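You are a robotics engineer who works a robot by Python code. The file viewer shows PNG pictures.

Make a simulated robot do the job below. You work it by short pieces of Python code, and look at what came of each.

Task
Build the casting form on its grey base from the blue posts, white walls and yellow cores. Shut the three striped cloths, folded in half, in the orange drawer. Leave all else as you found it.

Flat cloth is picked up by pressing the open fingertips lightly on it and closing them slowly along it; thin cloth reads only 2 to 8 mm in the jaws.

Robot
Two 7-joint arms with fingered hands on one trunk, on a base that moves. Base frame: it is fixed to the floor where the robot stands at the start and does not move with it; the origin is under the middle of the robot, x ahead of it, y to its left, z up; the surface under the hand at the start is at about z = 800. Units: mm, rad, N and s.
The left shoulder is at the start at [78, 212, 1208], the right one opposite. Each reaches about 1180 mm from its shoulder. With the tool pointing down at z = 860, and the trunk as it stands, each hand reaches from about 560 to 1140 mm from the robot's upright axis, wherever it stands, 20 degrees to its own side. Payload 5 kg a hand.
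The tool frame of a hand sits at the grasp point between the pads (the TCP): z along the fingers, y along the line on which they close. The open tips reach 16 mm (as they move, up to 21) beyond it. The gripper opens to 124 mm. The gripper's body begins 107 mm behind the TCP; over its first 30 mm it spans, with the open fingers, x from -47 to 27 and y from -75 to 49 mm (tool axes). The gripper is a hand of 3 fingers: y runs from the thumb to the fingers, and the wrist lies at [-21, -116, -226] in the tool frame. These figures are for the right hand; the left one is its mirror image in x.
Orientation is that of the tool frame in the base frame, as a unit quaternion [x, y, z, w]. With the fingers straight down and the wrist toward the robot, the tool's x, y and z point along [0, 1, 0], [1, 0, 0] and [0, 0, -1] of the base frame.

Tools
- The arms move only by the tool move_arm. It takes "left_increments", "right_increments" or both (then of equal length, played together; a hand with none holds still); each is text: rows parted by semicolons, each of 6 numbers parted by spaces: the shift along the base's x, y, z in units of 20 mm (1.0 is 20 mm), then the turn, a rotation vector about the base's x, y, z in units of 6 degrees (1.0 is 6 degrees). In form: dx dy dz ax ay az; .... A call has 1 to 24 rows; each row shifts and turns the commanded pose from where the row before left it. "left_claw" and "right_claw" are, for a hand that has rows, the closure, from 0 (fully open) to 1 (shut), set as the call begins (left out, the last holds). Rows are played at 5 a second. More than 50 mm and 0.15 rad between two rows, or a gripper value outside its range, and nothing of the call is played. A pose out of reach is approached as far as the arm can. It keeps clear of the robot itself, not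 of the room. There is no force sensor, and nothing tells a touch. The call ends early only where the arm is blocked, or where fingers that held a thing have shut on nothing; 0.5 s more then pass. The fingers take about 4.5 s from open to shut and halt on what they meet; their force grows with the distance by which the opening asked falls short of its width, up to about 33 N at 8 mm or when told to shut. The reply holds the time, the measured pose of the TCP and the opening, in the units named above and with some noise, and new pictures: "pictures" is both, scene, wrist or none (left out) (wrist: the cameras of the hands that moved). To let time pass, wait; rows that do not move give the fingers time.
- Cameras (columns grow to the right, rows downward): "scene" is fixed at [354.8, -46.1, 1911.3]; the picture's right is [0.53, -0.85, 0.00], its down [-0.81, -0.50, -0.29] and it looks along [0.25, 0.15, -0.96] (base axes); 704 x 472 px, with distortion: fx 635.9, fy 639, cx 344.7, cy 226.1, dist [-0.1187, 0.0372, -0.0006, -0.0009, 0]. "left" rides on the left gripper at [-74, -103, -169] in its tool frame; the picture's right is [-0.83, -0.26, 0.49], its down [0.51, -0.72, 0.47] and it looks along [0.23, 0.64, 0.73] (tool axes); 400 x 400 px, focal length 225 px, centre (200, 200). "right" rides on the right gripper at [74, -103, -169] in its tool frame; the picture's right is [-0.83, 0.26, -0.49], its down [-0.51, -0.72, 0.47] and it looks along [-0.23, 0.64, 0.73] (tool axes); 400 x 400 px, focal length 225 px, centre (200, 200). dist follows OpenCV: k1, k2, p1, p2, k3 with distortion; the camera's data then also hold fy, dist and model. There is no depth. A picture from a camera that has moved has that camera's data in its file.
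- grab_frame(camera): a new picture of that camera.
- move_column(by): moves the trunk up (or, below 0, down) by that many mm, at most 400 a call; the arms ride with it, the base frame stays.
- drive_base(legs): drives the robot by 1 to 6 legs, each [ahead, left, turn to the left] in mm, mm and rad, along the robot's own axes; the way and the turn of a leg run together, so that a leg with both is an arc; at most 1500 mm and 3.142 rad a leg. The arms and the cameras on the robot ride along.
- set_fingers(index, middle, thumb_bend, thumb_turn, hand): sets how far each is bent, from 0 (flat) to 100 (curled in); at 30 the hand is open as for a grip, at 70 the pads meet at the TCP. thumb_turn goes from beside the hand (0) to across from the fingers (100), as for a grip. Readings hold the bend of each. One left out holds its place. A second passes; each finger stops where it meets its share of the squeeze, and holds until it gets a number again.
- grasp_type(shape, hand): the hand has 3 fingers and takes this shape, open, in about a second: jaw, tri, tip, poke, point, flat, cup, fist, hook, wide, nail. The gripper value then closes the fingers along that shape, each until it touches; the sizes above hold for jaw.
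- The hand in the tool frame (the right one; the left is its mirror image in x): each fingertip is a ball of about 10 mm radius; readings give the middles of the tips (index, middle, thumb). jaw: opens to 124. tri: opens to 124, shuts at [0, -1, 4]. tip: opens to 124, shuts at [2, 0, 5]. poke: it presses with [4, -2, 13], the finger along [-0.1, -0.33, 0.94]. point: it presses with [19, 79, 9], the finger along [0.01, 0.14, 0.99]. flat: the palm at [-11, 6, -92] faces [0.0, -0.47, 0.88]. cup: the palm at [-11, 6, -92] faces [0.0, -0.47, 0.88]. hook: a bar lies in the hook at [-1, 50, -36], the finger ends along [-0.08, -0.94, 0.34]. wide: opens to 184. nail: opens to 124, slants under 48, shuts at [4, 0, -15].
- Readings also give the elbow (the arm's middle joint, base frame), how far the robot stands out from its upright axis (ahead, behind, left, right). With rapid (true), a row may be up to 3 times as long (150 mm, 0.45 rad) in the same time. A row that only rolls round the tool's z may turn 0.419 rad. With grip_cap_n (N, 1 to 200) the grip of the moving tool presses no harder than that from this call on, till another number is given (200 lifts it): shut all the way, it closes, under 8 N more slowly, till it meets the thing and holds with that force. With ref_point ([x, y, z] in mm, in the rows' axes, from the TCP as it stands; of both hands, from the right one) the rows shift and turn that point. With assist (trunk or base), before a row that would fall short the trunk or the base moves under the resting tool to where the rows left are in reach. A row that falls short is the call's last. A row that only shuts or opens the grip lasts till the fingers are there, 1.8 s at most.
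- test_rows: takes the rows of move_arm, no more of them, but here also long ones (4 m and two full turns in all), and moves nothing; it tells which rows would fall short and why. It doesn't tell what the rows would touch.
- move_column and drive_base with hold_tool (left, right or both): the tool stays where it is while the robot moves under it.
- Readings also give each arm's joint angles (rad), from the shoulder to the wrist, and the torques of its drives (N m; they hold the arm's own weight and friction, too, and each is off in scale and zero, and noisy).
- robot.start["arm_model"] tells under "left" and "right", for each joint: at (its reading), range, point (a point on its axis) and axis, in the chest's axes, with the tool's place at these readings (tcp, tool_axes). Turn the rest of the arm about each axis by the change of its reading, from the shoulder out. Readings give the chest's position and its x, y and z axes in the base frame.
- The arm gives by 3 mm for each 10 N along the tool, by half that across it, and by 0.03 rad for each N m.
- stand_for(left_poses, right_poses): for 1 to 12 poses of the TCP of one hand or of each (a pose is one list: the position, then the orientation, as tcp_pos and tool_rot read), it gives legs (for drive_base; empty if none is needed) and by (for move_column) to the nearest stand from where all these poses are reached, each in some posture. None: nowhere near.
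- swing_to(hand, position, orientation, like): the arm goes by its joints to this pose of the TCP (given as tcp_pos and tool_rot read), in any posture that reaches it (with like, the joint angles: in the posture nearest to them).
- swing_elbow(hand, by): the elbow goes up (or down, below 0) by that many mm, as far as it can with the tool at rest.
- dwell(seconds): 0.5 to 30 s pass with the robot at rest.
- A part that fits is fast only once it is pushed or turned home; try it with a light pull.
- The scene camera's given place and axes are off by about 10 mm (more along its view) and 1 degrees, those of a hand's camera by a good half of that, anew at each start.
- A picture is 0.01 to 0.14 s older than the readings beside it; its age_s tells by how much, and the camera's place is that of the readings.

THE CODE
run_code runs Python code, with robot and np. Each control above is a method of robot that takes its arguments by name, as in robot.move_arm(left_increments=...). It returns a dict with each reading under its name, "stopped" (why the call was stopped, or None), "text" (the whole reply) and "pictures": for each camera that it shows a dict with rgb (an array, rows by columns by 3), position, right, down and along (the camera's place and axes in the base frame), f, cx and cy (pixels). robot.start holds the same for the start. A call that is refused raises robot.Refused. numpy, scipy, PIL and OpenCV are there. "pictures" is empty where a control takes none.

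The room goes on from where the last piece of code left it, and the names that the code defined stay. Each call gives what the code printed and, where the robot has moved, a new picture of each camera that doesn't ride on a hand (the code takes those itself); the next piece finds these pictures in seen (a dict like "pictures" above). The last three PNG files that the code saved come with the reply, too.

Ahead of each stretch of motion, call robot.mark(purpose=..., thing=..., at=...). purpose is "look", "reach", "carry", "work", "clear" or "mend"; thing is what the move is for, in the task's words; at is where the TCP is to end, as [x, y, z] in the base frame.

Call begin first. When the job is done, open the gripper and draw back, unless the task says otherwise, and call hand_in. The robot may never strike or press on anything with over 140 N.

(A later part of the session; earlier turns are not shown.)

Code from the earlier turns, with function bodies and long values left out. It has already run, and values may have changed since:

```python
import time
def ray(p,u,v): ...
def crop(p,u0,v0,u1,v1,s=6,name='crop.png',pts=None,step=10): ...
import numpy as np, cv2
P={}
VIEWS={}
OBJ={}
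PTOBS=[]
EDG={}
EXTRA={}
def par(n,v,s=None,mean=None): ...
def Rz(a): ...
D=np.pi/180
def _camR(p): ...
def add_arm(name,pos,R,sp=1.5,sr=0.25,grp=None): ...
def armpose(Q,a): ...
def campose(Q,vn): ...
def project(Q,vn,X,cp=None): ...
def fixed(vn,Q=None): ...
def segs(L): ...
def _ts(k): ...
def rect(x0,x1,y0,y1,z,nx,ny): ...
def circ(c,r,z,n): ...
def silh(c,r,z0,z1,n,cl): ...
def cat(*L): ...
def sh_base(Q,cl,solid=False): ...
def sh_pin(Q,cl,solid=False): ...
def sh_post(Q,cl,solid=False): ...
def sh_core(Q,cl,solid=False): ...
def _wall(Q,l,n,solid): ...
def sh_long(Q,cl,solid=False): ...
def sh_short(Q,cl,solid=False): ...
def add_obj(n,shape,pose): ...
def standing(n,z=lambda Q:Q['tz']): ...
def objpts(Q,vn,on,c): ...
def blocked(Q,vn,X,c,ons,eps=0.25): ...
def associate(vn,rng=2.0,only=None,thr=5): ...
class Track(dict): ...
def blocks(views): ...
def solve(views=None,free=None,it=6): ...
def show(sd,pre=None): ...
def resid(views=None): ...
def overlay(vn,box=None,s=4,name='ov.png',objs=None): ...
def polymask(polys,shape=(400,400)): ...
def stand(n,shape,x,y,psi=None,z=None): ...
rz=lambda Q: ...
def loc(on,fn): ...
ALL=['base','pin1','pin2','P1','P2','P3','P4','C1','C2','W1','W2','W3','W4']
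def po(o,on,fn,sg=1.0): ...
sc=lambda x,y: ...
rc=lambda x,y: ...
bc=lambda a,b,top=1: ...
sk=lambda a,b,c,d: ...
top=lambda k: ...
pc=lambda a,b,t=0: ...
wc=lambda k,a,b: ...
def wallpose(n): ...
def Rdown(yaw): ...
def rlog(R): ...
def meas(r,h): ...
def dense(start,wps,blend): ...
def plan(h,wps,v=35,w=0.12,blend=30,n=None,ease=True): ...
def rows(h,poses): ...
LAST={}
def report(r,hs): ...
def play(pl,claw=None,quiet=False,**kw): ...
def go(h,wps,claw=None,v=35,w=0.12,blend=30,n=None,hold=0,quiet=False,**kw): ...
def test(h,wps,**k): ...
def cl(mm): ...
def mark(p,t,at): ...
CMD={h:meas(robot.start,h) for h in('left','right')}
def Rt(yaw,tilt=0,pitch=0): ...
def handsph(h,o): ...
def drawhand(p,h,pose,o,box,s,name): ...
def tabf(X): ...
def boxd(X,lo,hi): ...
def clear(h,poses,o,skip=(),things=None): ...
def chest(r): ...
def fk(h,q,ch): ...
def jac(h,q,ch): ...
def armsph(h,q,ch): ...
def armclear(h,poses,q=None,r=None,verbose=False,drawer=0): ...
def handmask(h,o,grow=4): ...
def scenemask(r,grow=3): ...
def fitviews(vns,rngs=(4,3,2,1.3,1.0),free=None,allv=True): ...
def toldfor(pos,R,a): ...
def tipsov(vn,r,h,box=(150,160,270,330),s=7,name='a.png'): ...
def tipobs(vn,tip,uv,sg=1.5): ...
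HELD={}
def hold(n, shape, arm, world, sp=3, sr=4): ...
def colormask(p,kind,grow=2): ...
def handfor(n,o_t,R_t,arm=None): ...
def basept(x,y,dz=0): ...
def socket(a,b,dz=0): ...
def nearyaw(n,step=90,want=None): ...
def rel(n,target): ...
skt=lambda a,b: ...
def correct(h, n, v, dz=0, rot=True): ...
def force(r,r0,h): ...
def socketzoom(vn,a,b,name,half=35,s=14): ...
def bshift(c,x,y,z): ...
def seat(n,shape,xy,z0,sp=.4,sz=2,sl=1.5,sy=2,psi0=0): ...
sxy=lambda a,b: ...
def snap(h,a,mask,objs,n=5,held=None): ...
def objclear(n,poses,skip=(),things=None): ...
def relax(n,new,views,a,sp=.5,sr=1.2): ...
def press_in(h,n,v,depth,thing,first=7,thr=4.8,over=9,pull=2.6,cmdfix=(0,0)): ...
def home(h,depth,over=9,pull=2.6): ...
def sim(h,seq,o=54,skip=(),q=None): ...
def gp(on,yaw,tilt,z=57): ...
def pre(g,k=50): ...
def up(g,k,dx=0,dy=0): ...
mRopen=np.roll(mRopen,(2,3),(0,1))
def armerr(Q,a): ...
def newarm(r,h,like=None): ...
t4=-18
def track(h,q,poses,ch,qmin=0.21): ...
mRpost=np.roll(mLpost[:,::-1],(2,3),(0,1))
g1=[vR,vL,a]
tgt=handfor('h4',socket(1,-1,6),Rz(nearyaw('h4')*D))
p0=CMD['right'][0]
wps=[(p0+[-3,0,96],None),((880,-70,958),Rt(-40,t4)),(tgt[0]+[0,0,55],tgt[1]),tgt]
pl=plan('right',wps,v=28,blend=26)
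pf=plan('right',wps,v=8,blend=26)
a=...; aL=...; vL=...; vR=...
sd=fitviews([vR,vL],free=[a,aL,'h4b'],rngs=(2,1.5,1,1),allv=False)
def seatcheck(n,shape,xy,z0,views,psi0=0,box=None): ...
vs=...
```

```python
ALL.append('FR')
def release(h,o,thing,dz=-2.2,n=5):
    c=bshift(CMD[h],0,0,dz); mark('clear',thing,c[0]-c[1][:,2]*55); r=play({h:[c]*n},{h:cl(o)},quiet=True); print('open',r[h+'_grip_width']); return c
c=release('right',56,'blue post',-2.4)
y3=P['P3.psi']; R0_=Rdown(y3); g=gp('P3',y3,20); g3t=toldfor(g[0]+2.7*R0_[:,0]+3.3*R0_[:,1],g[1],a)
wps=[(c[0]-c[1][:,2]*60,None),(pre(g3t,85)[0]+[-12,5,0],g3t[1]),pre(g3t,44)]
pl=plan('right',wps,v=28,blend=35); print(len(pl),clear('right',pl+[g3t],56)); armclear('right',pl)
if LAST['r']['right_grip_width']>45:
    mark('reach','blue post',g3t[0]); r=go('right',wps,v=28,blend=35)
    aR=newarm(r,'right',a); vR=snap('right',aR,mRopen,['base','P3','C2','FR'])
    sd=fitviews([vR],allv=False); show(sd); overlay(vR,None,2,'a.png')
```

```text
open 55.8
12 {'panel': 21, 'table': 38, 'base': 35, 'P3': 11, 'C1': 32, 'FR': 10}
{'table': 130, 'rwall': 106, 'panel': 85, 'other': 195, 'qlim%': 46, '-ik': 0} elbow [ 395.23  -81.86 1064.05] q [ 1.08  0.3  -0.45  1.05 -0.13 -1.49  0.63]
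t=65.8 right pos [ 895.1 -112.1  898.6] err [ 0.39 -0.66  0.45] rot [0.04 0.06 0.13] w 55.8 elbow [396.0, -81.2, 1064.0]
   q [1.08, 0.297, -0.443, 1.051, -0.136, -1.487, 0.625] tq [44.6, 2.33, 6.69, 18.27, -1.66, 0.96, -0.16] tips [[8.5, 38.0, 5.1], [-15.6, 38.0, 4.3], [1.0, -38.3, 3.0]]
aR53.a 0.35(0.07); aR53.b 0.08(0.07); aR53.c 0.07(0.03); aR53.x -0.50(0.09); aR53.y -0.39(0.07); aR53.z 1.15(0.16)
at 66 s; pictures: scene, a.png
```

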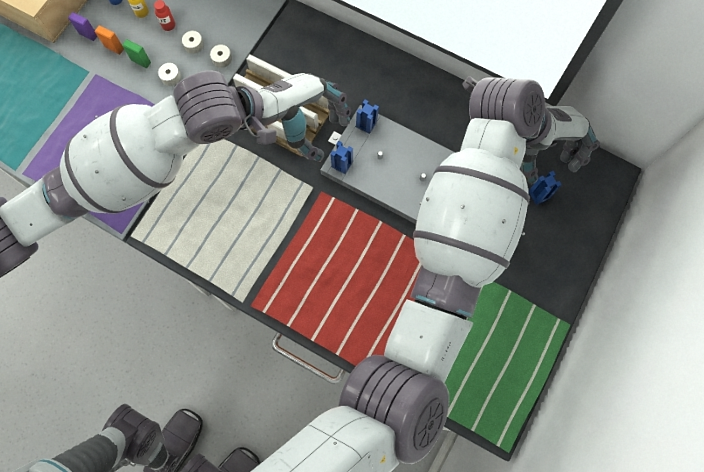

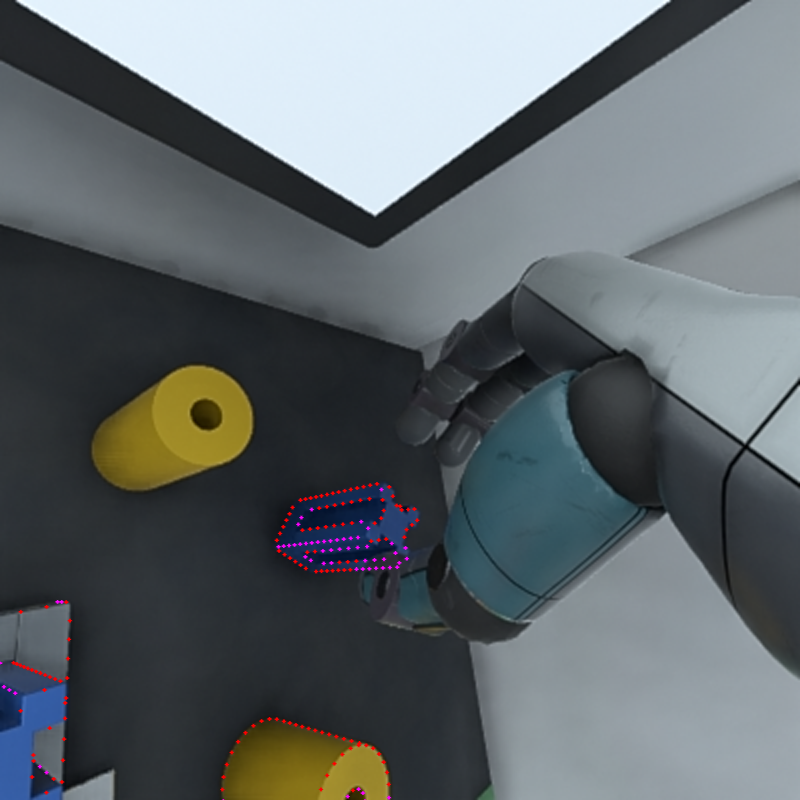

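```python
gt,Rg=toldfor(g[0]+2.7*R0_[:,0]+3.3*R0_[:,1],g[1],aR)
r=go('right',[(gt,Rg)],v=16,quiet=True)
r=go('right',[(gt,Rg)],claw=1.0,n=1,hold=3)
a=newarm(r,'right',aR); hold('h3',sh_post,a,OBJ['P3']['pose'](P)); ALL.remove('P3')
vR=snap('right',a,mRpost,['h3','C1','C2','base','FR'],held='h3')
EXTRA['h3z']=lambda Q,vR=vR:np.array([(OBJ['h3']['pose'](Q,vR)[0][2]-Q['tz']-.3)/.5])
sd=fitviews([vR],free=[a,'h3'],rngs=(3,2,1.5,1,1),allv=False); show(sd); resid([vR]); overlay(vR,(130,200,250,310),8,'c.png')
tgt=handfor('h3',socket(-1,-1,6),Rz(nearyaw('h3')*D)); p0=CMD['right'][0]
wps=[(p0+[-14,0,86],None),(tgt[0]+[6,-10,66],tgt[1]),(tgt[0]+[0,0,20],None),tgt]
pl=plan('right',wps,v=28,blend=26); pf=plan('right',wps,v=8,blend=26); oc=objclear('h3',pf); hc=clear('right',pf,25); print(len(pl),hc,oc); armclear('right',pl)
if min(oc.get(k,99) for k in('C2','FR'))>8 and min(hc.values())>10 and 17<r['right_grip_width']<30:
    mark('carry','blue post',tgt[0]); r=go('right',wps,v=28,blend=26)
    a=newarm(r,'right',a); aL=newarm(r,'left',aL)
    vR=snap('right',a,mRpost,['base','pin1','pin2','FL','NL','FR','h3'],held='h3'); vL=snap('left',aL,VIEWS['L3']['mask'],['base','pin1','pin2','NL','FL','h3']); HELD['h3']['arm'][vL]=a
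    sd=fitviews([vR,vL],free=[a,aL],rngs=(3,2),allv=False)
    relax('h3','h3b',[vR,vL],a,1.5,2); sd=fitviews([vR,vL],free=[a,aL,'h3b'],rngs=(2.5,2,1.5,1,1),allv=False); show(sd); resid([vR,vL]); v=rel('h3b',skt(-1,-1))
    overlay(vR,(120,190,260,330),7,'a.png'); overlay(vL,(290,160,400,280),9,'b.png')
```

```text
t=69.8 right pos [ 887.6 -124.9  857.1] err [-0.02 -0.35  0.34] rot [-0.07 -0.06  0.13] w 20.5 elbow [383.1, -84.0, 1050.1]
   q [1.038, 0.304, -0.442, 1.025, -0.15, -1.421, 0.649] tq [45.5, 4.1, 6.66, 18.44, -1.79, 0.91, -0.3] tips [[6.6, 18.7, 4.7], [-15.9, 18.2, 5.3], [0.5, -22.5, 3.2]]
aR55.a 0.17(0.06); aR55.b -0.07(0.05); aR55.c 0.03(0.03); aR55.x -0.45(0.04); aR55.y -0.46(0.04); aR55.z 1.59(0.11); h3.a 0.65(0.38); h3.b -0.07(0.41); h3.c -3.92(0.54); h3.x -0.00(0.46); h3.y -0.70(0.47); h3.z 0.03(0.45)
('R56', 'h3') 58 0.11 | ('R56', 'C1') 77 0.17 | ('R56', 'C2') 29 0.09 | ('R56', 'base') 12 0.26 | ('R56', 'FR') 10 0.22 | 
14 {'panel': 37, 'FR': 31} {'base': 6.0, 'C2': 26.8}
{'table': 142, 'rwall': 75, 'panel': 95, 'other': 85, 'qlim%': 41, '-ik': 0} elbow [ 260.02 -150.45  974.86] q [ 0.72  0.45 -0.52  1.76  0.1  -1.46  0.28]
t=73.1 right pos [745.   21.5 886. ] err [ 0.26 -0.88  0.48] rot [-0.24  0.05 -0.04] w 20.1 elbow [261.1, -150.9, 976.9]
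   q [0.723, 0.456, -0.522, 1.756, 0.094, -1.457, 0.278] tq [31.23, 5.24, 12.06, 17.11, -1.35, 1.66, -0.26] tips [[6.6, 18.7, 4.7], [-15.9, 18.2, 5.3], [0.0, -22.0, 2.5]]
aL58.a 0.06(0.05); aL58.b 0.09(0.06); aL58.c -0.06(0.03); aL58.x -0.02(0.14); aL58.y 0.37(0.09); aL58.z -1.33(0.28); aR57.a 0.09(0.04); aR57.b -0.14(0.05); aR57.c 0.04(0.03); aR57.x 0.97(0.08); aR57.y -0.99(0.09); aR57.z 1.65(0.12); h3b.a -0.12(0.24); h3b.b 0.77(0.21); h3b.c 0.69(0.28); h3b.x 0.07(0.25); h3b.y 0.57(0.27); h3b.z 0.19(0.32)
('R59', 'base') 120 0.07 | ('R59', 'pin1') 19 0.16 | ('R59', 'pin2') 20 0.09 | ('R59', 'FL') 71 0.28 | ('R59', 'NL') 18 0.32 | ('R59', 'FR') 43 0.30 | ('L60', 'base') 132 0.08 | ('L60', 'pin1') 20 0.10 | ('L60', 'pin2') 19 0.23 | ('L60', 'NL') 48 0.22 | ('L60', 'FL') 22 0.22 | ('R59', 'h3b') 65 0.10 | ('L60', 'h3b') 74 0.10 | 
rel xyz, lean x y, yaw [ 0.95 -1.4   6.8   0.77  0.44  0.67] sd [0.17 0.23 0.31 0.2  0.24 0.28]
at 73 s; pictures: scene, c.png, a.png, b.png
```

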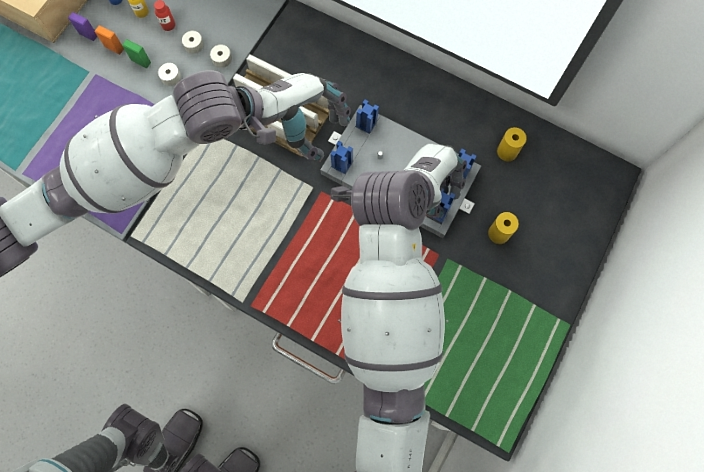

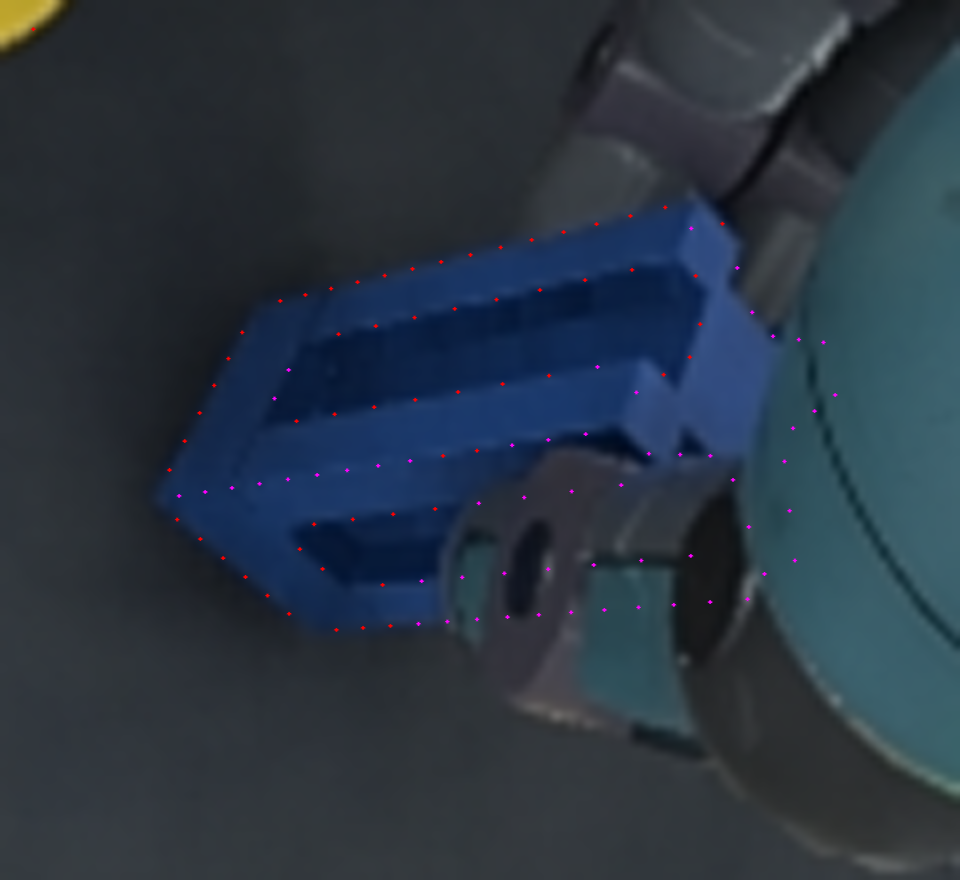

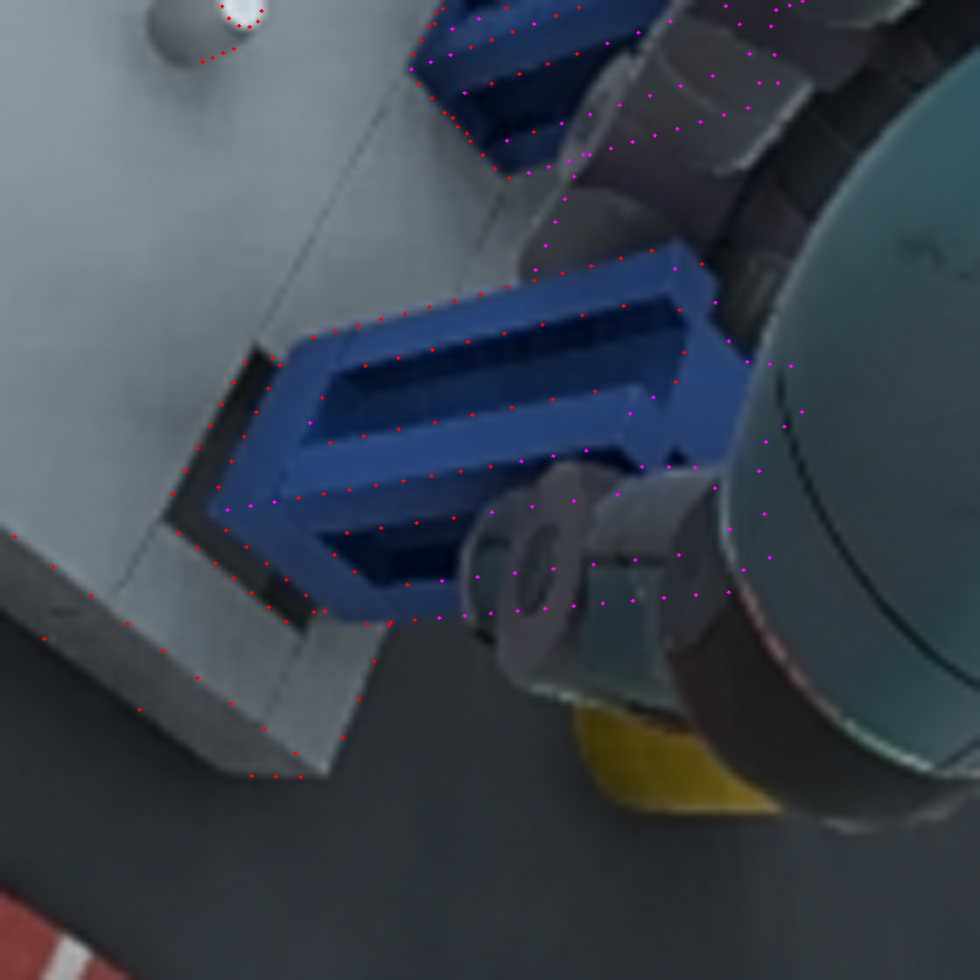

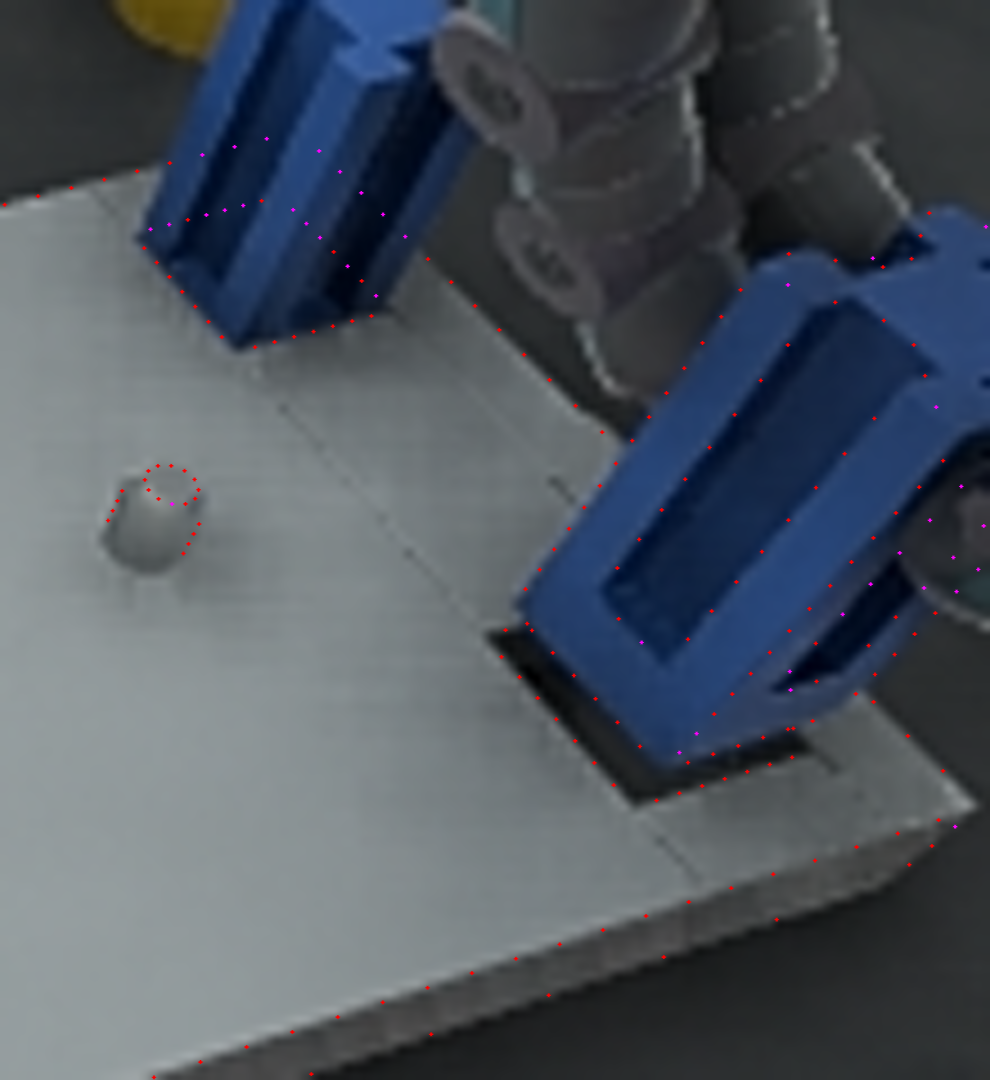

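```python
vS=snap('scene',a,None,['h3b'],held='h3b',n=6); VIEWS[vS]['mask']=~colormask(VIEWS[vS]['p'],'blue',2)
sd=fitviews([vR,vL,vS],free=[a,aL,'h3b'],rngs=(1.2,1),allv=False); v=rel('h3b',skt(-1,-1)); resid([vS]); overlay(vS,(415,175,475,240),12,'a.png')
```

```text
rel xyz, lean x y, yaw [ 0.7  -0.97  7.27  0.73  0.46  1.03] sd [0.13 0.15 0.2  0.15 0.17 0.24]
('S61', 'h3b') 62 0.33 |
at 73 s; pictures: a.png
```

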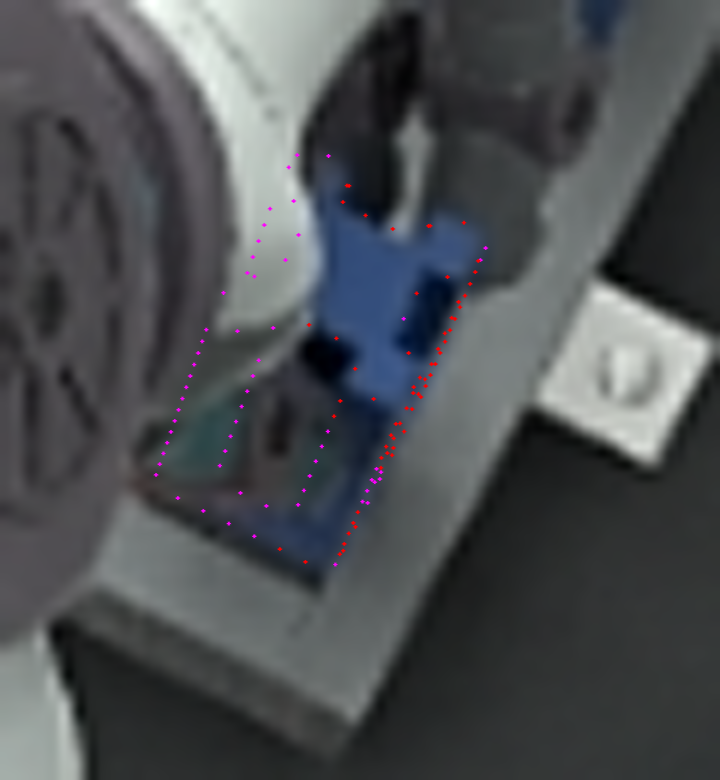

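```python
ok=press_in('right','h3b',np.array([.7,-.9,7.2,.7,.45,.9]),14.5,'blue post',pull=2.8)
vs=seatcheck('NR',sh_post,sxy(-1,-1),-14.5,[('right',a,mRpost,['base','pin1','pin2','FL','NL','FR']),('left',aL,VIEWS['L3']['mask'],['base','pin1','pin2','NL','FL','FR'])])
overlay(vs[0],(120,190,260,330),7,'a.png')
```

```text
t=74.4 right pos [743.3  22.6 874.8] err [-0.06 -0.1   3.  ] rot [-0.24 -0.17 -0.13] w 20.1 elbow [253.9, -149.1, 970.9]
   q [0.702, 0.45, -0.518, 1.751, 0.07, -1.433, 0.304] tq [27.78, 4.58, 9.31, 14.9, -0.81, 0.81, -0.18] tips [[6.6, 18.7, 4.7], [-15.9, 18.2, 5.3], [0.0, -22.0, 2.5]]
in 4.0 F [-0.14  0.95 -5.36]
t=75.8 right pos [743.8  22.5 863.5] err [ 0.44 -0.2   8.2 ] rot [-0.31 -0.28 -0.28] w 20.1 elbow [251.0, -146.9, 969.1]
   q [0.693, 0.447, -0.522, 1.731, 0.059, -1.408, 0.309] tq [21.54, 3.06, 6.16, 9.67, 0.26, 0.16, 0.02] tips [[7.2, 17.5, 4.3], [-15.9, 18.2, 5.3], [-0.2, -22.2, 3.0]]
in 15.299999999999955 F [  4.34   2.18 -17.44]
t=76.9 right pos [744.2  21.9 864.7] err [ 0.84 -0.8  -1.6 ] rot [-0.09  0.   -0.16] w 20.1 elbow [250.9, -147.9, 968.9]
   q [0.695, 0.449, -0.518, 1.74, 0.066, -1.417, 0.305] tq [36.15, 5.61, 12.49, 19.53, -2.07, 2.34, -0.24] tips [[8.0, 18.9, 3.2], [-14.7, 17.9, 5.0], [0.6, -21.3, 2.6]]
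pull: in 14.099999999999909 F [1.23 0.43 5.35]
NR.a 0.41(0.31); NR.b 0.82(0.24); NR.c 0.01(0.32); NR.x -0.41(0.22); NR.y -0.05(0.24); NR.z -0.11(0.31)
at 77 s; pictures: scene, a.png
```

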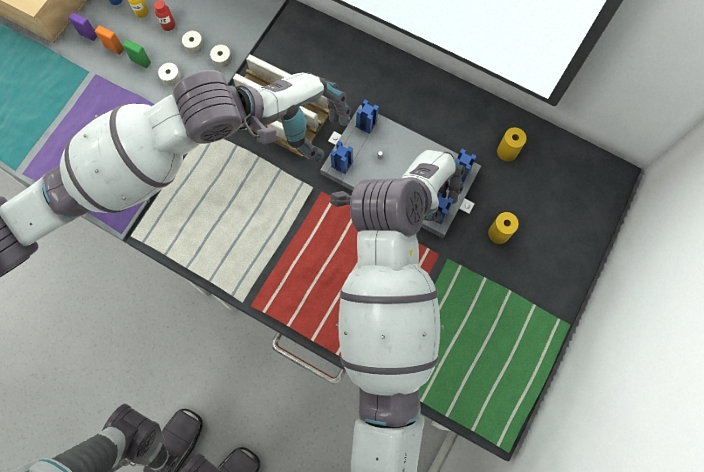

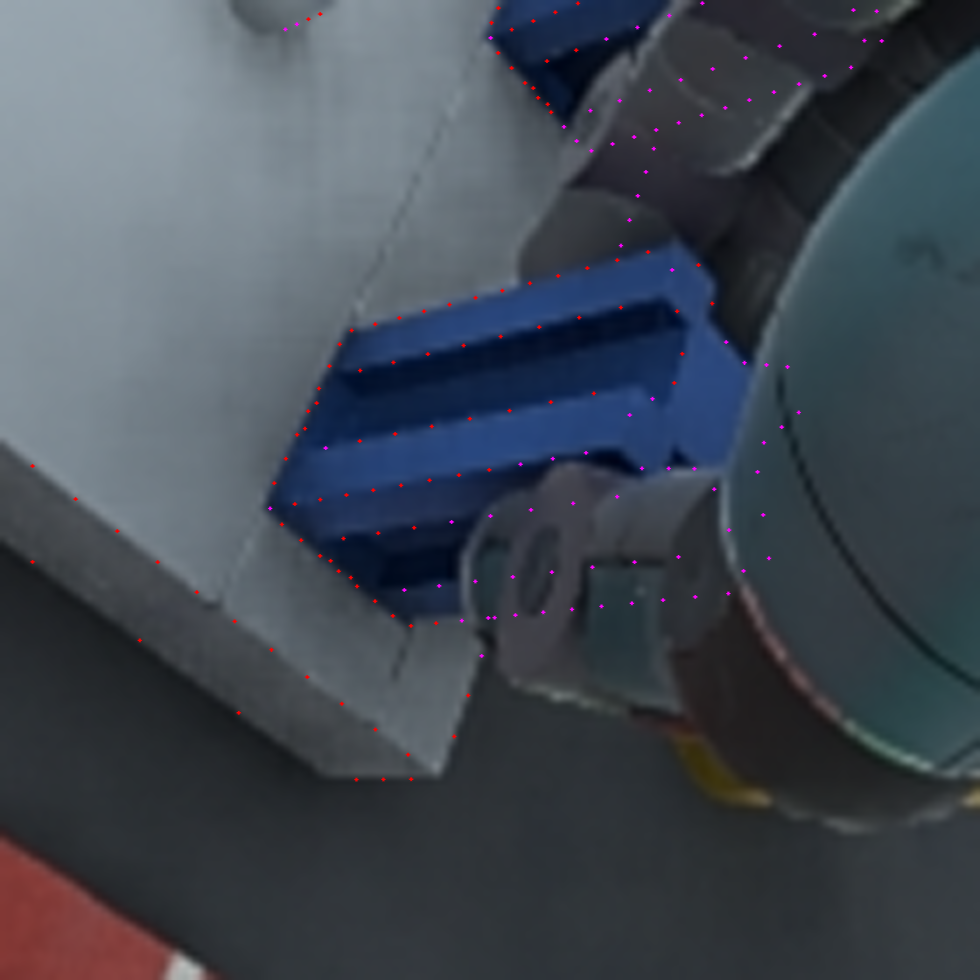

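```python
ALL.append('NR')
pL=fixed('L48'); pos,R=armpose(P,'aR45')
for nm,(u,v,rr,xs) in dict(DIP=(314.5,137.3,5.5,18),PIP=(321.5,114.2,6.7,20),TIP=(355.6,159.5,9.5,13)).items():
    o,d=ray(pL,u,v); ot=(o-pos)@R; dt=d@R; t=(xs-ot[0])/dt[0]; X=ot+t*dt; print(nm,X,rr*(t*d@pL['along'])/224.6)
crop(VIEWS['L5']['p'],20,260,150,400,8,'a.png'); crop(VIEWS['L25']['p'],20,240,150,370,8,'b.png'); crop(VIEWS['L48']['p'],250,20,400,220,6,'c.png')
```

```text
DIP [ 18.    31.29 -11.78] 7.976658131968505
PIP [ 20.    41.73 -41.52] 9.295159042125489
TIP [ 13.   -34.97 -21.31] 11.835174215186909
at 77 s; pictures: a.png, b.png, c.png
```

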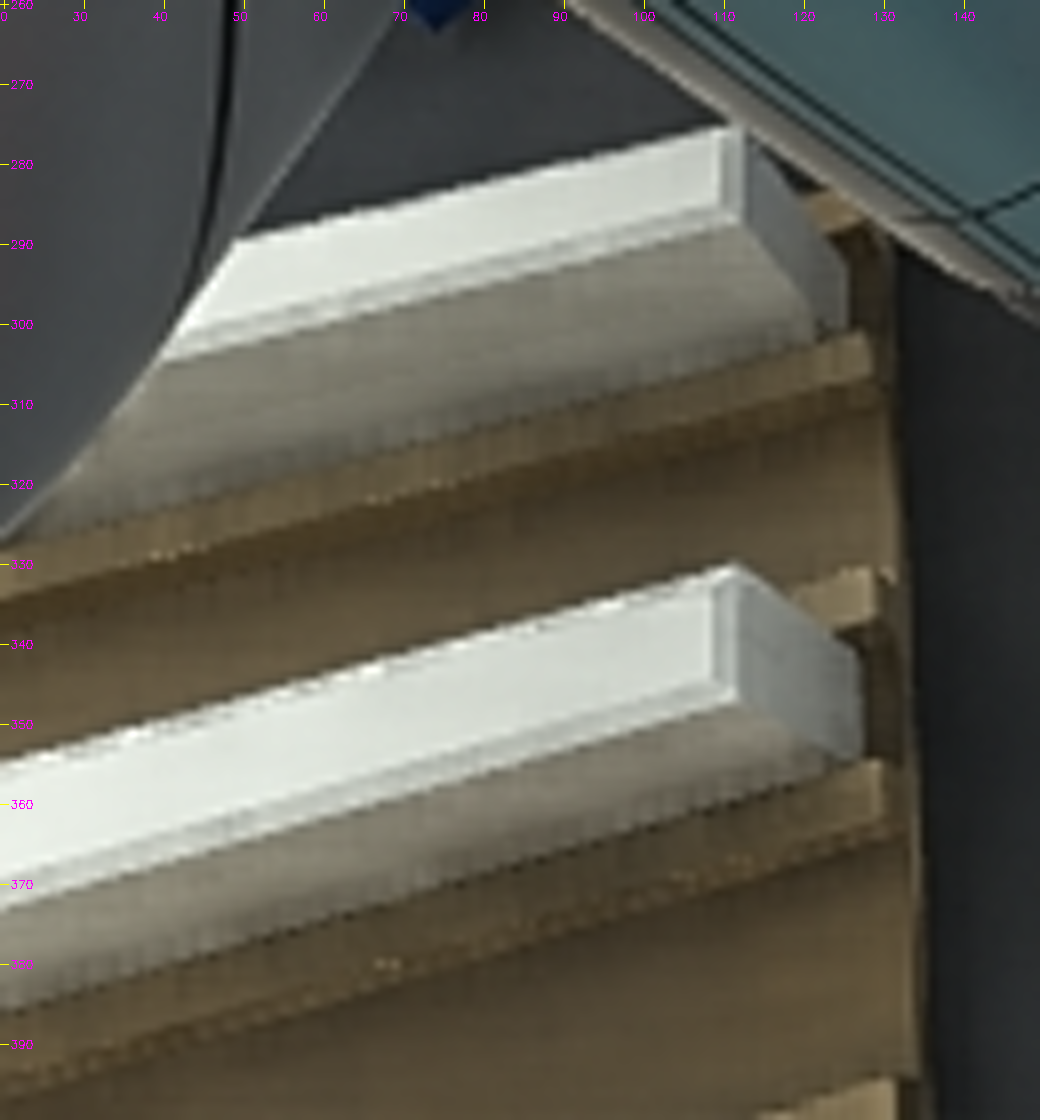

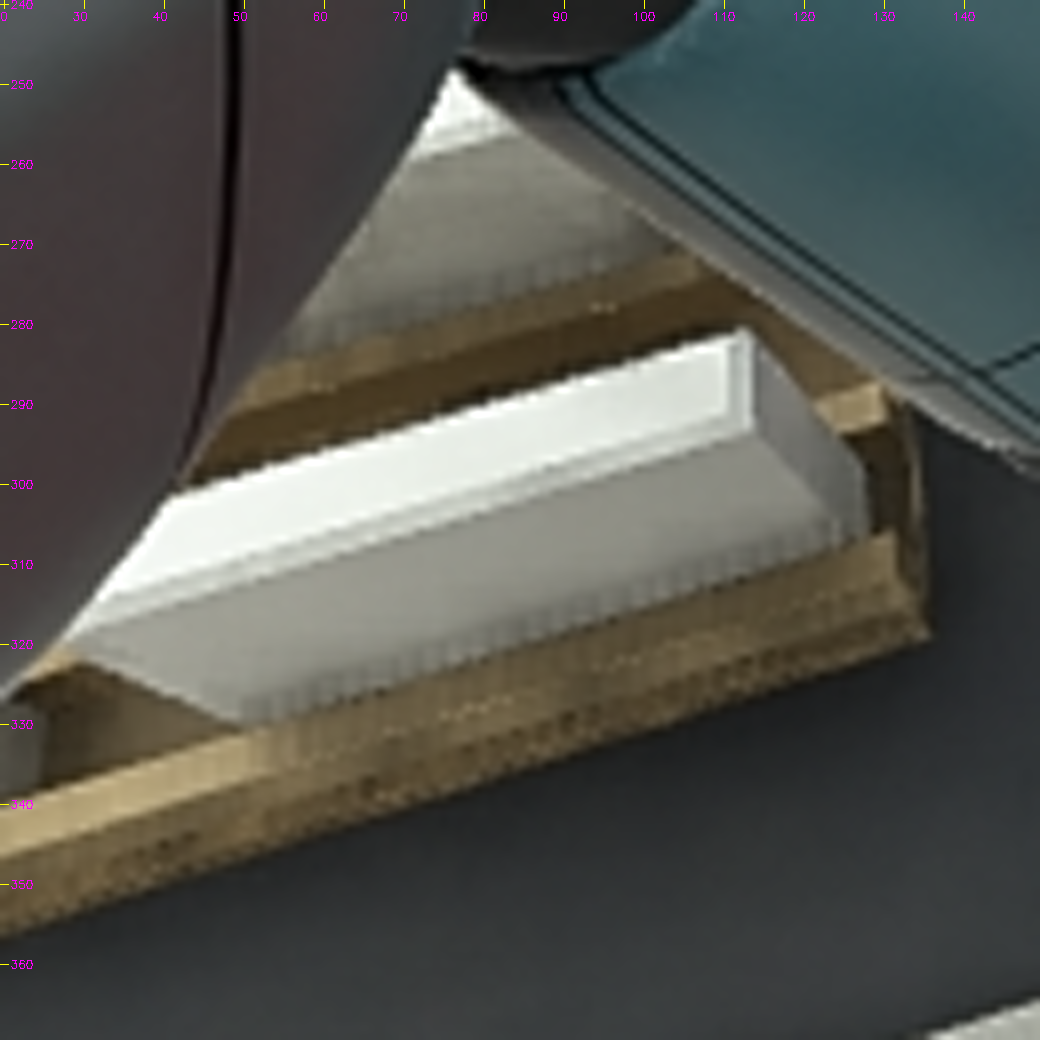

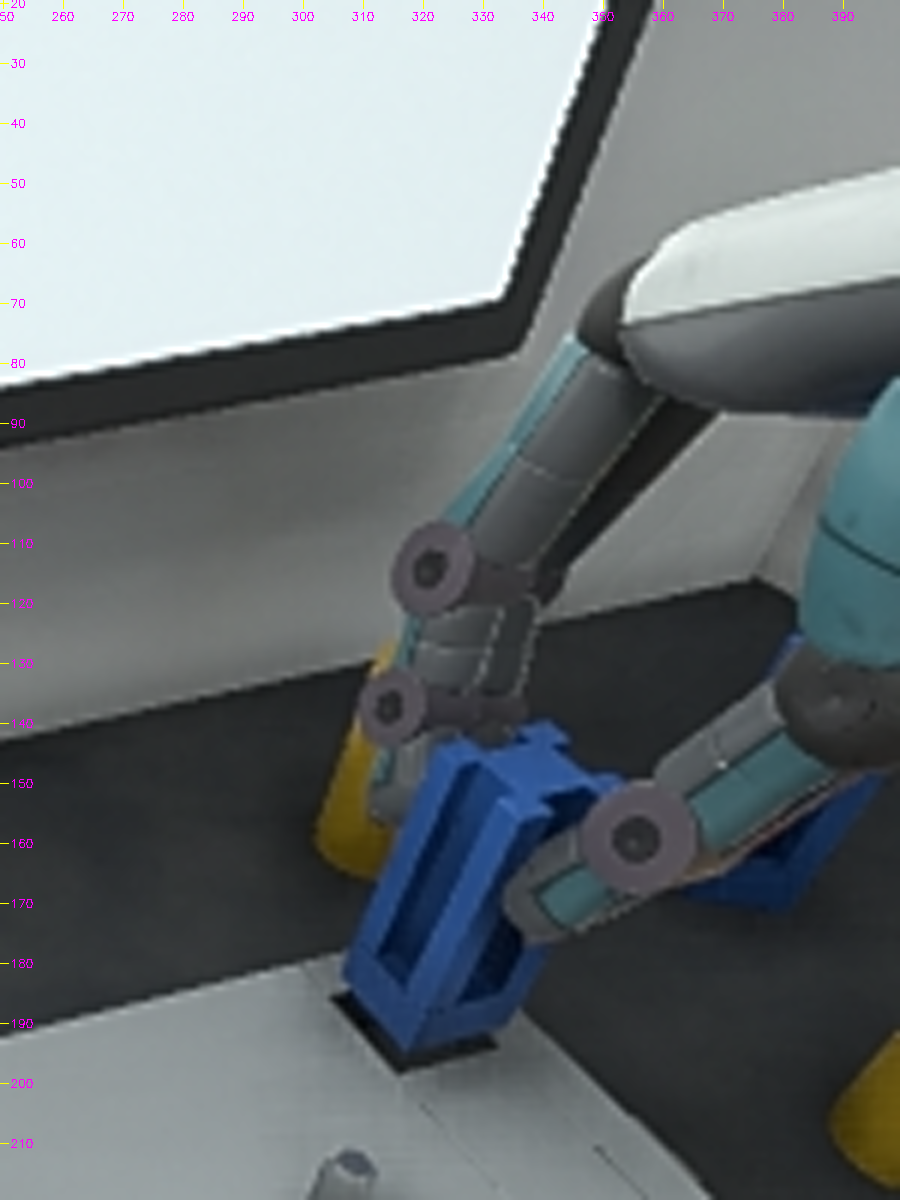

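```python
def handsph(h,o):
    hc=o/2+10; S=[]
    def chain(L):
        for a,b in zip(L,L[1:]):
            for t in(0,.33,.67,1): S.append(np.array(a)*(1-t)+np.array(b)*t)
    for x0,x1 in((8.5,14),(-16,-22)):
        chain([(x0,hc,5,10),(x0,hc*.88+14.5,-12,9.5),((x0+x1)/2,33+.55*hc,-42,11.5),(x1,39,-85,14)])
    chain([(0,-hc,3,11),(0,-hc*.9-15,-21,13),(0,-(40+.45*hc),-60,18),(-2,-52,-115,24)])
    chain([(-26,22,-105,21),(-26,-20,-130,22)]);chain([(6,22,-105,21),(6,-20,-130,22)])
    chain([(-12,-25,-140,35),(-18,-70,-185,45),(-21,-116,-226,62)]); chain([(74,-103,-169,20),(20,-80,-175,10)])
    S=np.array(S,float)
    if h=='left': S[:,0]*=-1
    return S
par('WB',1.8,1)
def _wall(Q,l,n,solid,cl):
    t,H,b=Q['WT'],Q['WH'],Q['WB']
    if solid: return [('b',(-t,-l,b),(t,l,H-b)),('b',(-t+b,-l+b,0),(t-b,l-b,H))]
    E=[]
    for zs in(1,-1):
        z0=H if zs>0 else 0
        for s in(-1,1):
            out=(s*cl[0]-t)+zs*(cl[2]-z0)>0; x,z=(s*t,z0-zs*b) if out else (s*(t-b),z0); E.append(((x,-l+b,z),(x,l-b,z),n))
            out=(s*cl[1]-l)+zs*(cl[2]-z0)>0; y,z=(s*l,z0-zs*b) if out else (s*(l-b),z0); E.append(((-t+b,y,z),(t-b,y,z),3))
    return segs(E+[((a*t,c*l,b),(a*t,c*l,H-b),8) for a in(-1,1) for c in(-1,1)])
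def sh_long(Q,cl,solid=False): return _wall(Q,Q['WL'],24,solid,cl)
def sh_short(Q,cl,solid=False): return _wall(Q,Q['WS'],12,solid,cl)
for n in('W1','W2'): OBJ[n]['shape']=sh_long
for n in('W3','W4'): OBJ[n]['shape']=sh_short
PTOBS[:]=[o for o in PTOBS if o[3]==1.5 and o[0] in('L0','R2','L3')][-3:]; print(len(PTOBS))
for vn in list(VIEWS):
    ws=[o for o in VIEWS[vn]['objs'] if o[0]=='W']
    for o in ws: EDG.pop((vn,o),None)
P['WH']+=1
for rng in(1.5,1.2,1):
    for vn in VIEWS:
        ws=[o for o in VIEWS[vn]['objs'] if o[0]=='W']
        if ws: associate(vn,rng,only=ws)
    t0=time.time(); sd=solve(it=2)
print(time.time()-t0); show(sd,['W','rack','tz','B','S','PA','PG','PK','POH','NL','NR','FR','t9','base'])
overlay('L5',(20,260,150,400),7,'a.png'); overlay('L0',(185,50,400,260),5,'b.png')
```

```text
3
1.5927386283874512
BH 23.11(0.09); BL 129.83(0.27); BW 76.85(0.16); FR.a -0.06(0.11); FR.b 0.34(0.12); FR.c 0.28(0.18); FR.x -0.32(0.14); FR.y 0.02(0.11); FR.z -0.00(0.17); NL.a 0.19(0.08); NL.b -0.14(0.12); NL.c -0.45(0.15); NL.x 0.05(0.14); NL.y 0.51(0.09); NL.z -0.64(0.18); NR.a 0.06(0.31); NR.b 0.65(0.24); NR.c 0.14(0.32); NR.x -0.28(0.22); NR.y -0.19(0.25); NR.z -0.08(0.33); PA 14.93(0.03); PG 6.47(0.02); PK 9.24(0.03); POH 74.67(0.18); SH 15.61(0.03); SX 46.88(0.10); SY 99.79(0.21); W1.lean -0.58(0.32); W1.psi 2.96(0.14); W1.x 816.31(1.63); W1.y 393.04(1.61); W2.lean -0.19(0.19); W2.psi 2.97(0.13); W2.x 768.45(1.63); W2.y 390.62(1.61); W3.lean 0.26(0.31); W3.psi 2.97(0.20); W3.x 718.02(1.68); W3.y 440.09(1.66); W4.lean -0.22(0.22); W4.psi 3.02(0.16); W4.x 723.26(1.59); W4.y 336.29(1.57); WB 2.75(0.74); WH 50.15(3.03); WL 90.27(0.20); WS 37.37(0.10); WT 6.09(0.02); base.psi 2.96(0.13); base.x 782.50(1.49); base.y 118.37(1.48); rackz 7.99(2.94); t9.a 0.98(0.09);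 t9.b 0.30(0.14); t9.c -1.10(0.13); t9.x 0.55(0.15); t9.y 0.30(0.10); t9.z -0.03(0.14); tz 800.34(1.36)
at 77 s; pictures: a.png, b.png
```

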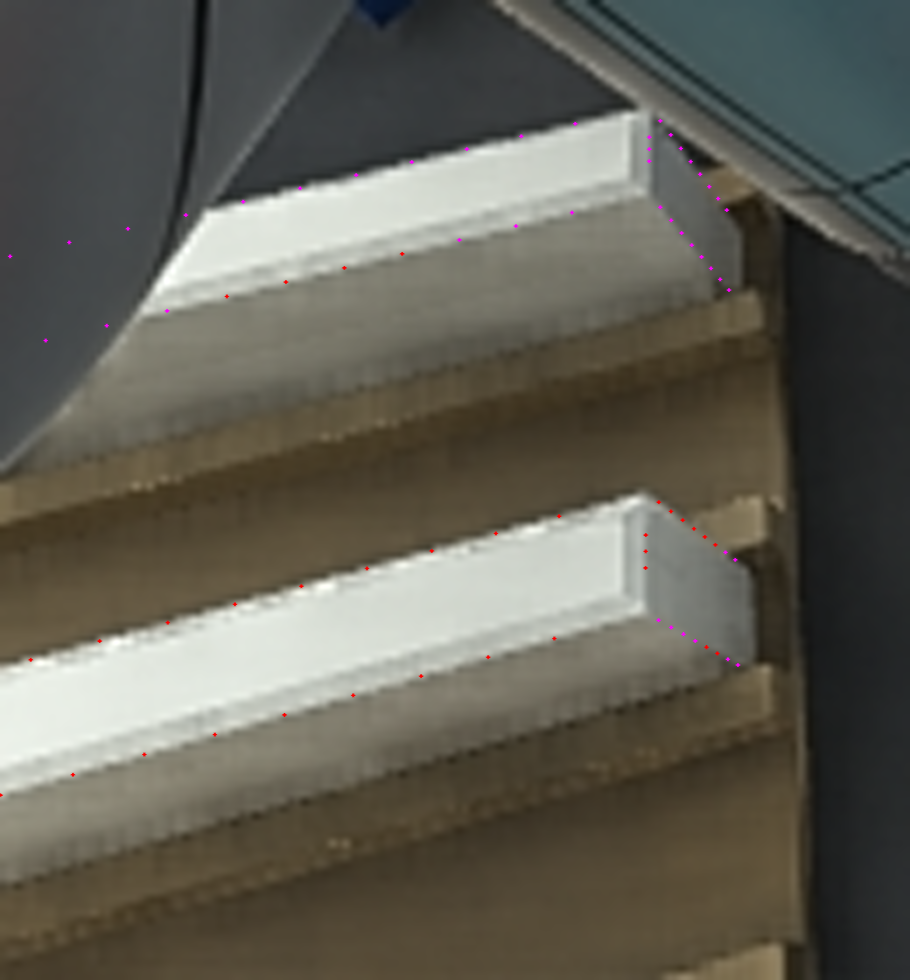

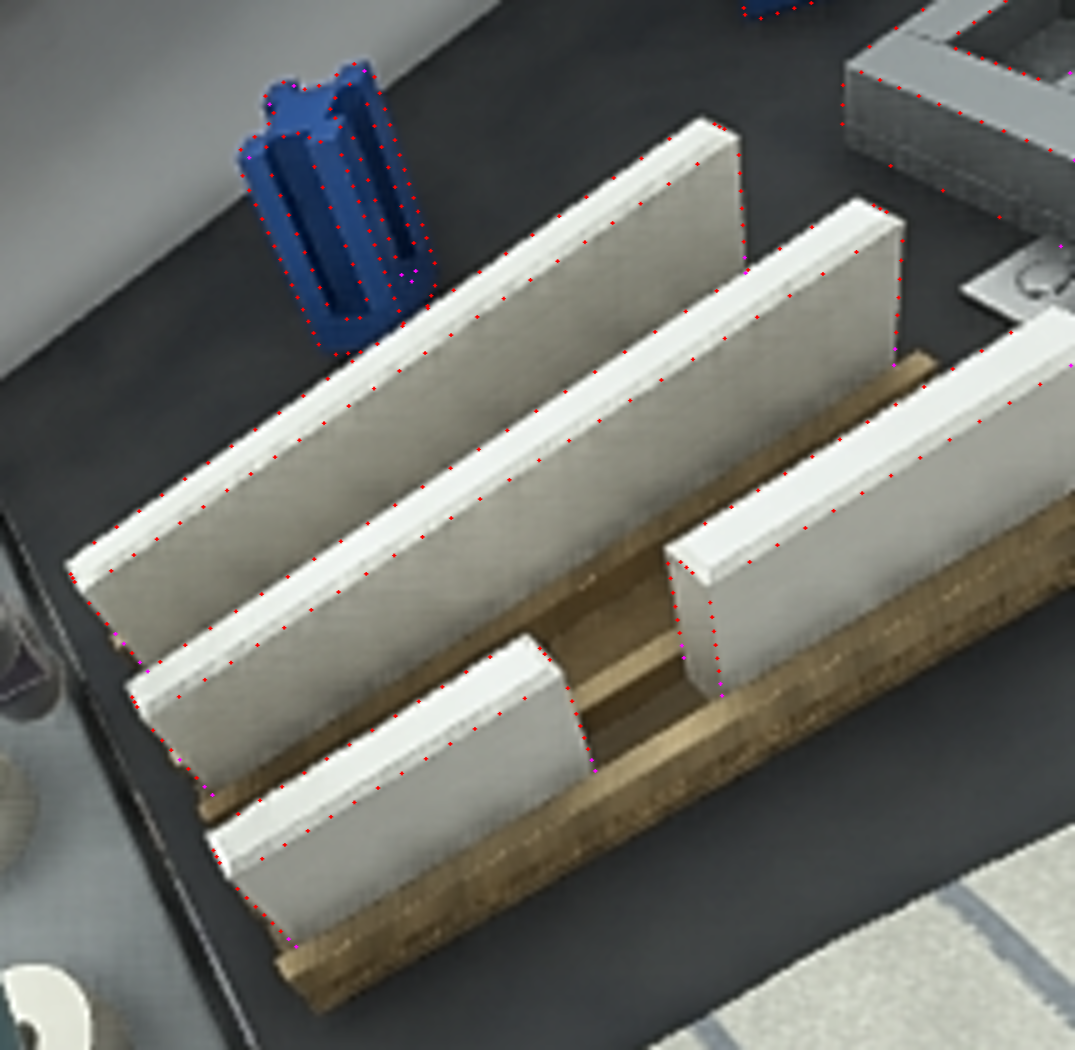

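```python
par('WB',2,.15)
c=CMD['right']
for w in[((775,-115,940),Rt(0,-15)),((770,-105,940),Rt(-10,-10))]:
    sim('right',[('wait',[(c[0]-c[1][:,2]*55,None),((765,-30,945),Rt(0,5)),w])])
def wg(on,tilt,dep=15): return np.array([P[on+'.x'],P[on+'.y'],P['tz']+P['rackz']+P['WH']-dep]),Rt(P[on+'.psi'],tilt)
for t in(0,-15):
    print('---',t); g=wg('W4',t); s_=(basept(0,-P['SY'],35),Rt(-87,t)); g3=wg('W3',t); s3=(basept(0,P['SY'],35),Rt(-87,t)); g2=wg('W2',t); s2=(basept(P['SX'],0,35),Rt(3,t))
    sim('left',[('W4',[pre(g,60),g]),('R',[up(g,95),up(s_,78),s_]),('W3',[pre(s_,65),pre(g3,85),g3]),('L',[up(g3,95),up(s3,78),s3]),('W2',[pre(s3,65),pre(g2,85),g2]),('F',[up(g2,95),up(s2,78),s2])],o=28)
```

```text
wait {'rwall': 38, 'base': 32, 'FR': 21, 'NR': 9} {'table': 136, 'rwall': 31, 'panel': 265, 'other': 78, 'qlim%': 49, '-ik': 0} elbow [ 245.58 -196.6   993.32] q [ 0.7   0.53 -0.05  1.58  0.73 -1.34  0.16]
wait {'base': 32, 'FR': 21, 'NR': 9} {'table': 135, 'rwall': 49, 'panel': 267, 'other': 78, 'qlim%': 49, '-ik': 0} elbow [ 240.99 -182.44  981.57] q [ 0.67  0.5  -0.08  1.67  0.5  -1.39  0.37]
--- 0
W4 {'table': 28, 'W1': 40, 'W2': -3, 'W4': 7, 'NL': 26} {'table': 125, 'rwall': 585, 'panel': 288, 'other': 79, 'qlim%': 55, '-ik': 0} elbow [279.69 636.68 978.51] q [ 0.78  0.41 -0.74  1.73  0.21 -1.39  0.8 ]
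R {'table': 37, 'base': 18, 'W2': 0, 'W4': 7, 'FR': 8, 'NR': 15} {'table': 133, 'rwall': 359, 'panel': 103, 'other': -24, 'qlim%': 37, '-ik': 0} elbow [ 479.89  417.84 1194.52] q [ 1.48 -0.03 -1.57  0.75  1.87 -0.89 -0.96]
W3 {'table': 28, 'base': 24, 'W1': 40, 'W2': -3, 'W3': 7, 'FL': 36, 'NL': 28, 'FR': 8, 'NR': 15} {'table': 204, 'rwall': 359, 'panel': 103, 'other': -23, 'qlim%': 38, '-ik': 0} elbow [ 350.84  792.39 1210.48] q [ 1.41  0.82 -1.65  1.77  0.56 -1.03  1.34]
L {'table': 37, 'base': 20, 'W2': 0, 'W3': 7, 'FL': 9, 'NL': 15} {'table': 213, 'rwall': 559, 'panel': 103, 'other': 66, 'qlim%': 65, '-ik': 0} elbow [ 459.98  605.95 1194.1 ] q [ 1.47  0.37 -1.55  1.11  1.87 -0.91 -1.  ]
W2 {'table': 28, 'base': 25, 'W1': -3, 'W2': 7, 'W3': 4, 'W4': 4, 'FL': 9, 'NL': 15} {'table': 204, 'rwall': 559, 'panel': 103, 'other': 67, 'qlim%': 77, '-ik': 0} elbow [ 397.31  739.44 1211.63] q [ 1.47  0.68 -1.68  1.62  0.61 -1.02  1.34]
F {'table': 37, 'base': 20, 'W1': 1, 'W2': 7, 'W3': 7, 'W4': 7, 'FL': 38} {'table': 213, 'rwall': 364, 'panel': 193, 'other': -21, 'qlim%': 54, '-ik': 0} elbow [ 474.44  498.15 1175.98] q [ 1.44  0.14 -1.57  1.18  0.61 -1.16  1.31]
--- -15
W4 {'table': 26, 'W1': 39, 'W2': -4, 'W4': 7, 'NL': 24} {'table': 124, 'rwall': 517, 'panel': 288, 'other': 33, 'qlim%': 38, '-ik': 0} elbow [314.   614.41 994.05] q [ 0.87  0.37 -0.88  1.68  0.06 -1.56  0.77]
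R {'table': 35, 'base': 18, 'W2': -1, 'W4': 7, 'FR': 8, 'NR': 16} {'table': 132, 'rwall': 359, 'panel': 162, 'other': -40, 'qlim%': 32, '-ik': 0} elbow [ 477.55  472.22 1181.13] q [ 1.45  0.08 -1.57  1.04  1.47 -0.7  -0.73]
W3 {'table': 26, 'base': 24, 'W1': 38, 'W2': -4, 'W3': 7, 'NL': 25, 'FR': 10, 'NR': 9} {'table': 202, 'rwall': 359, 'panel': 164, 'other': -37, 'qlim%': 49, '-ik': 0} elbow [ 361.55  754.8  1161.19] q [ 1.29  0.72 -1.48  1.75  0.43 -1.34  1.16]
L {'table': 35, 'base': 18, 'W2': -1, 'W3': 7, 'FL': 8, 'NL': 17} {'table': 211, 'rwall': 559, 'panel': 163, 'other': 65, 'qlim%': 58, '-ik': 0} elbow [ 441.99  647.7  1188.61] q [ 1.44  0.46 -1.56  1.34  1.56 -0.7  -0.85]
W2 {'table': 26, 'base': 23, 'W1': -4, 'W2': 7, 'W3': 8, 'W4': 0, 'FL': 10, 'NL': 11} {'table': 202, 'rwall': 559, 'panel': 165, 'other': 66, 'qlim%': 59, '-ik': 0} elbow [ 400.    698.48 1155.17] q [ 1.32  0.58 -1.48  1.59  0.46 -1.33  1.13]
F {'table': 35, 'base': 18, 'W1': -1, 'W2': 7, 'W3': 9, 'W4': 5, 'FL': 37} {'table': 211, 'rwall': 305, 'panel': 193, 'other': -44, 'qlim%': 41, '-ik': 0} elbow [ 474.48  436.71 1175.39] q [ 1.44  0.01 -1.57  1.04  0.54 -1.34  1.17]
at 77 s; pictures: none, as the robot has not moved
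```

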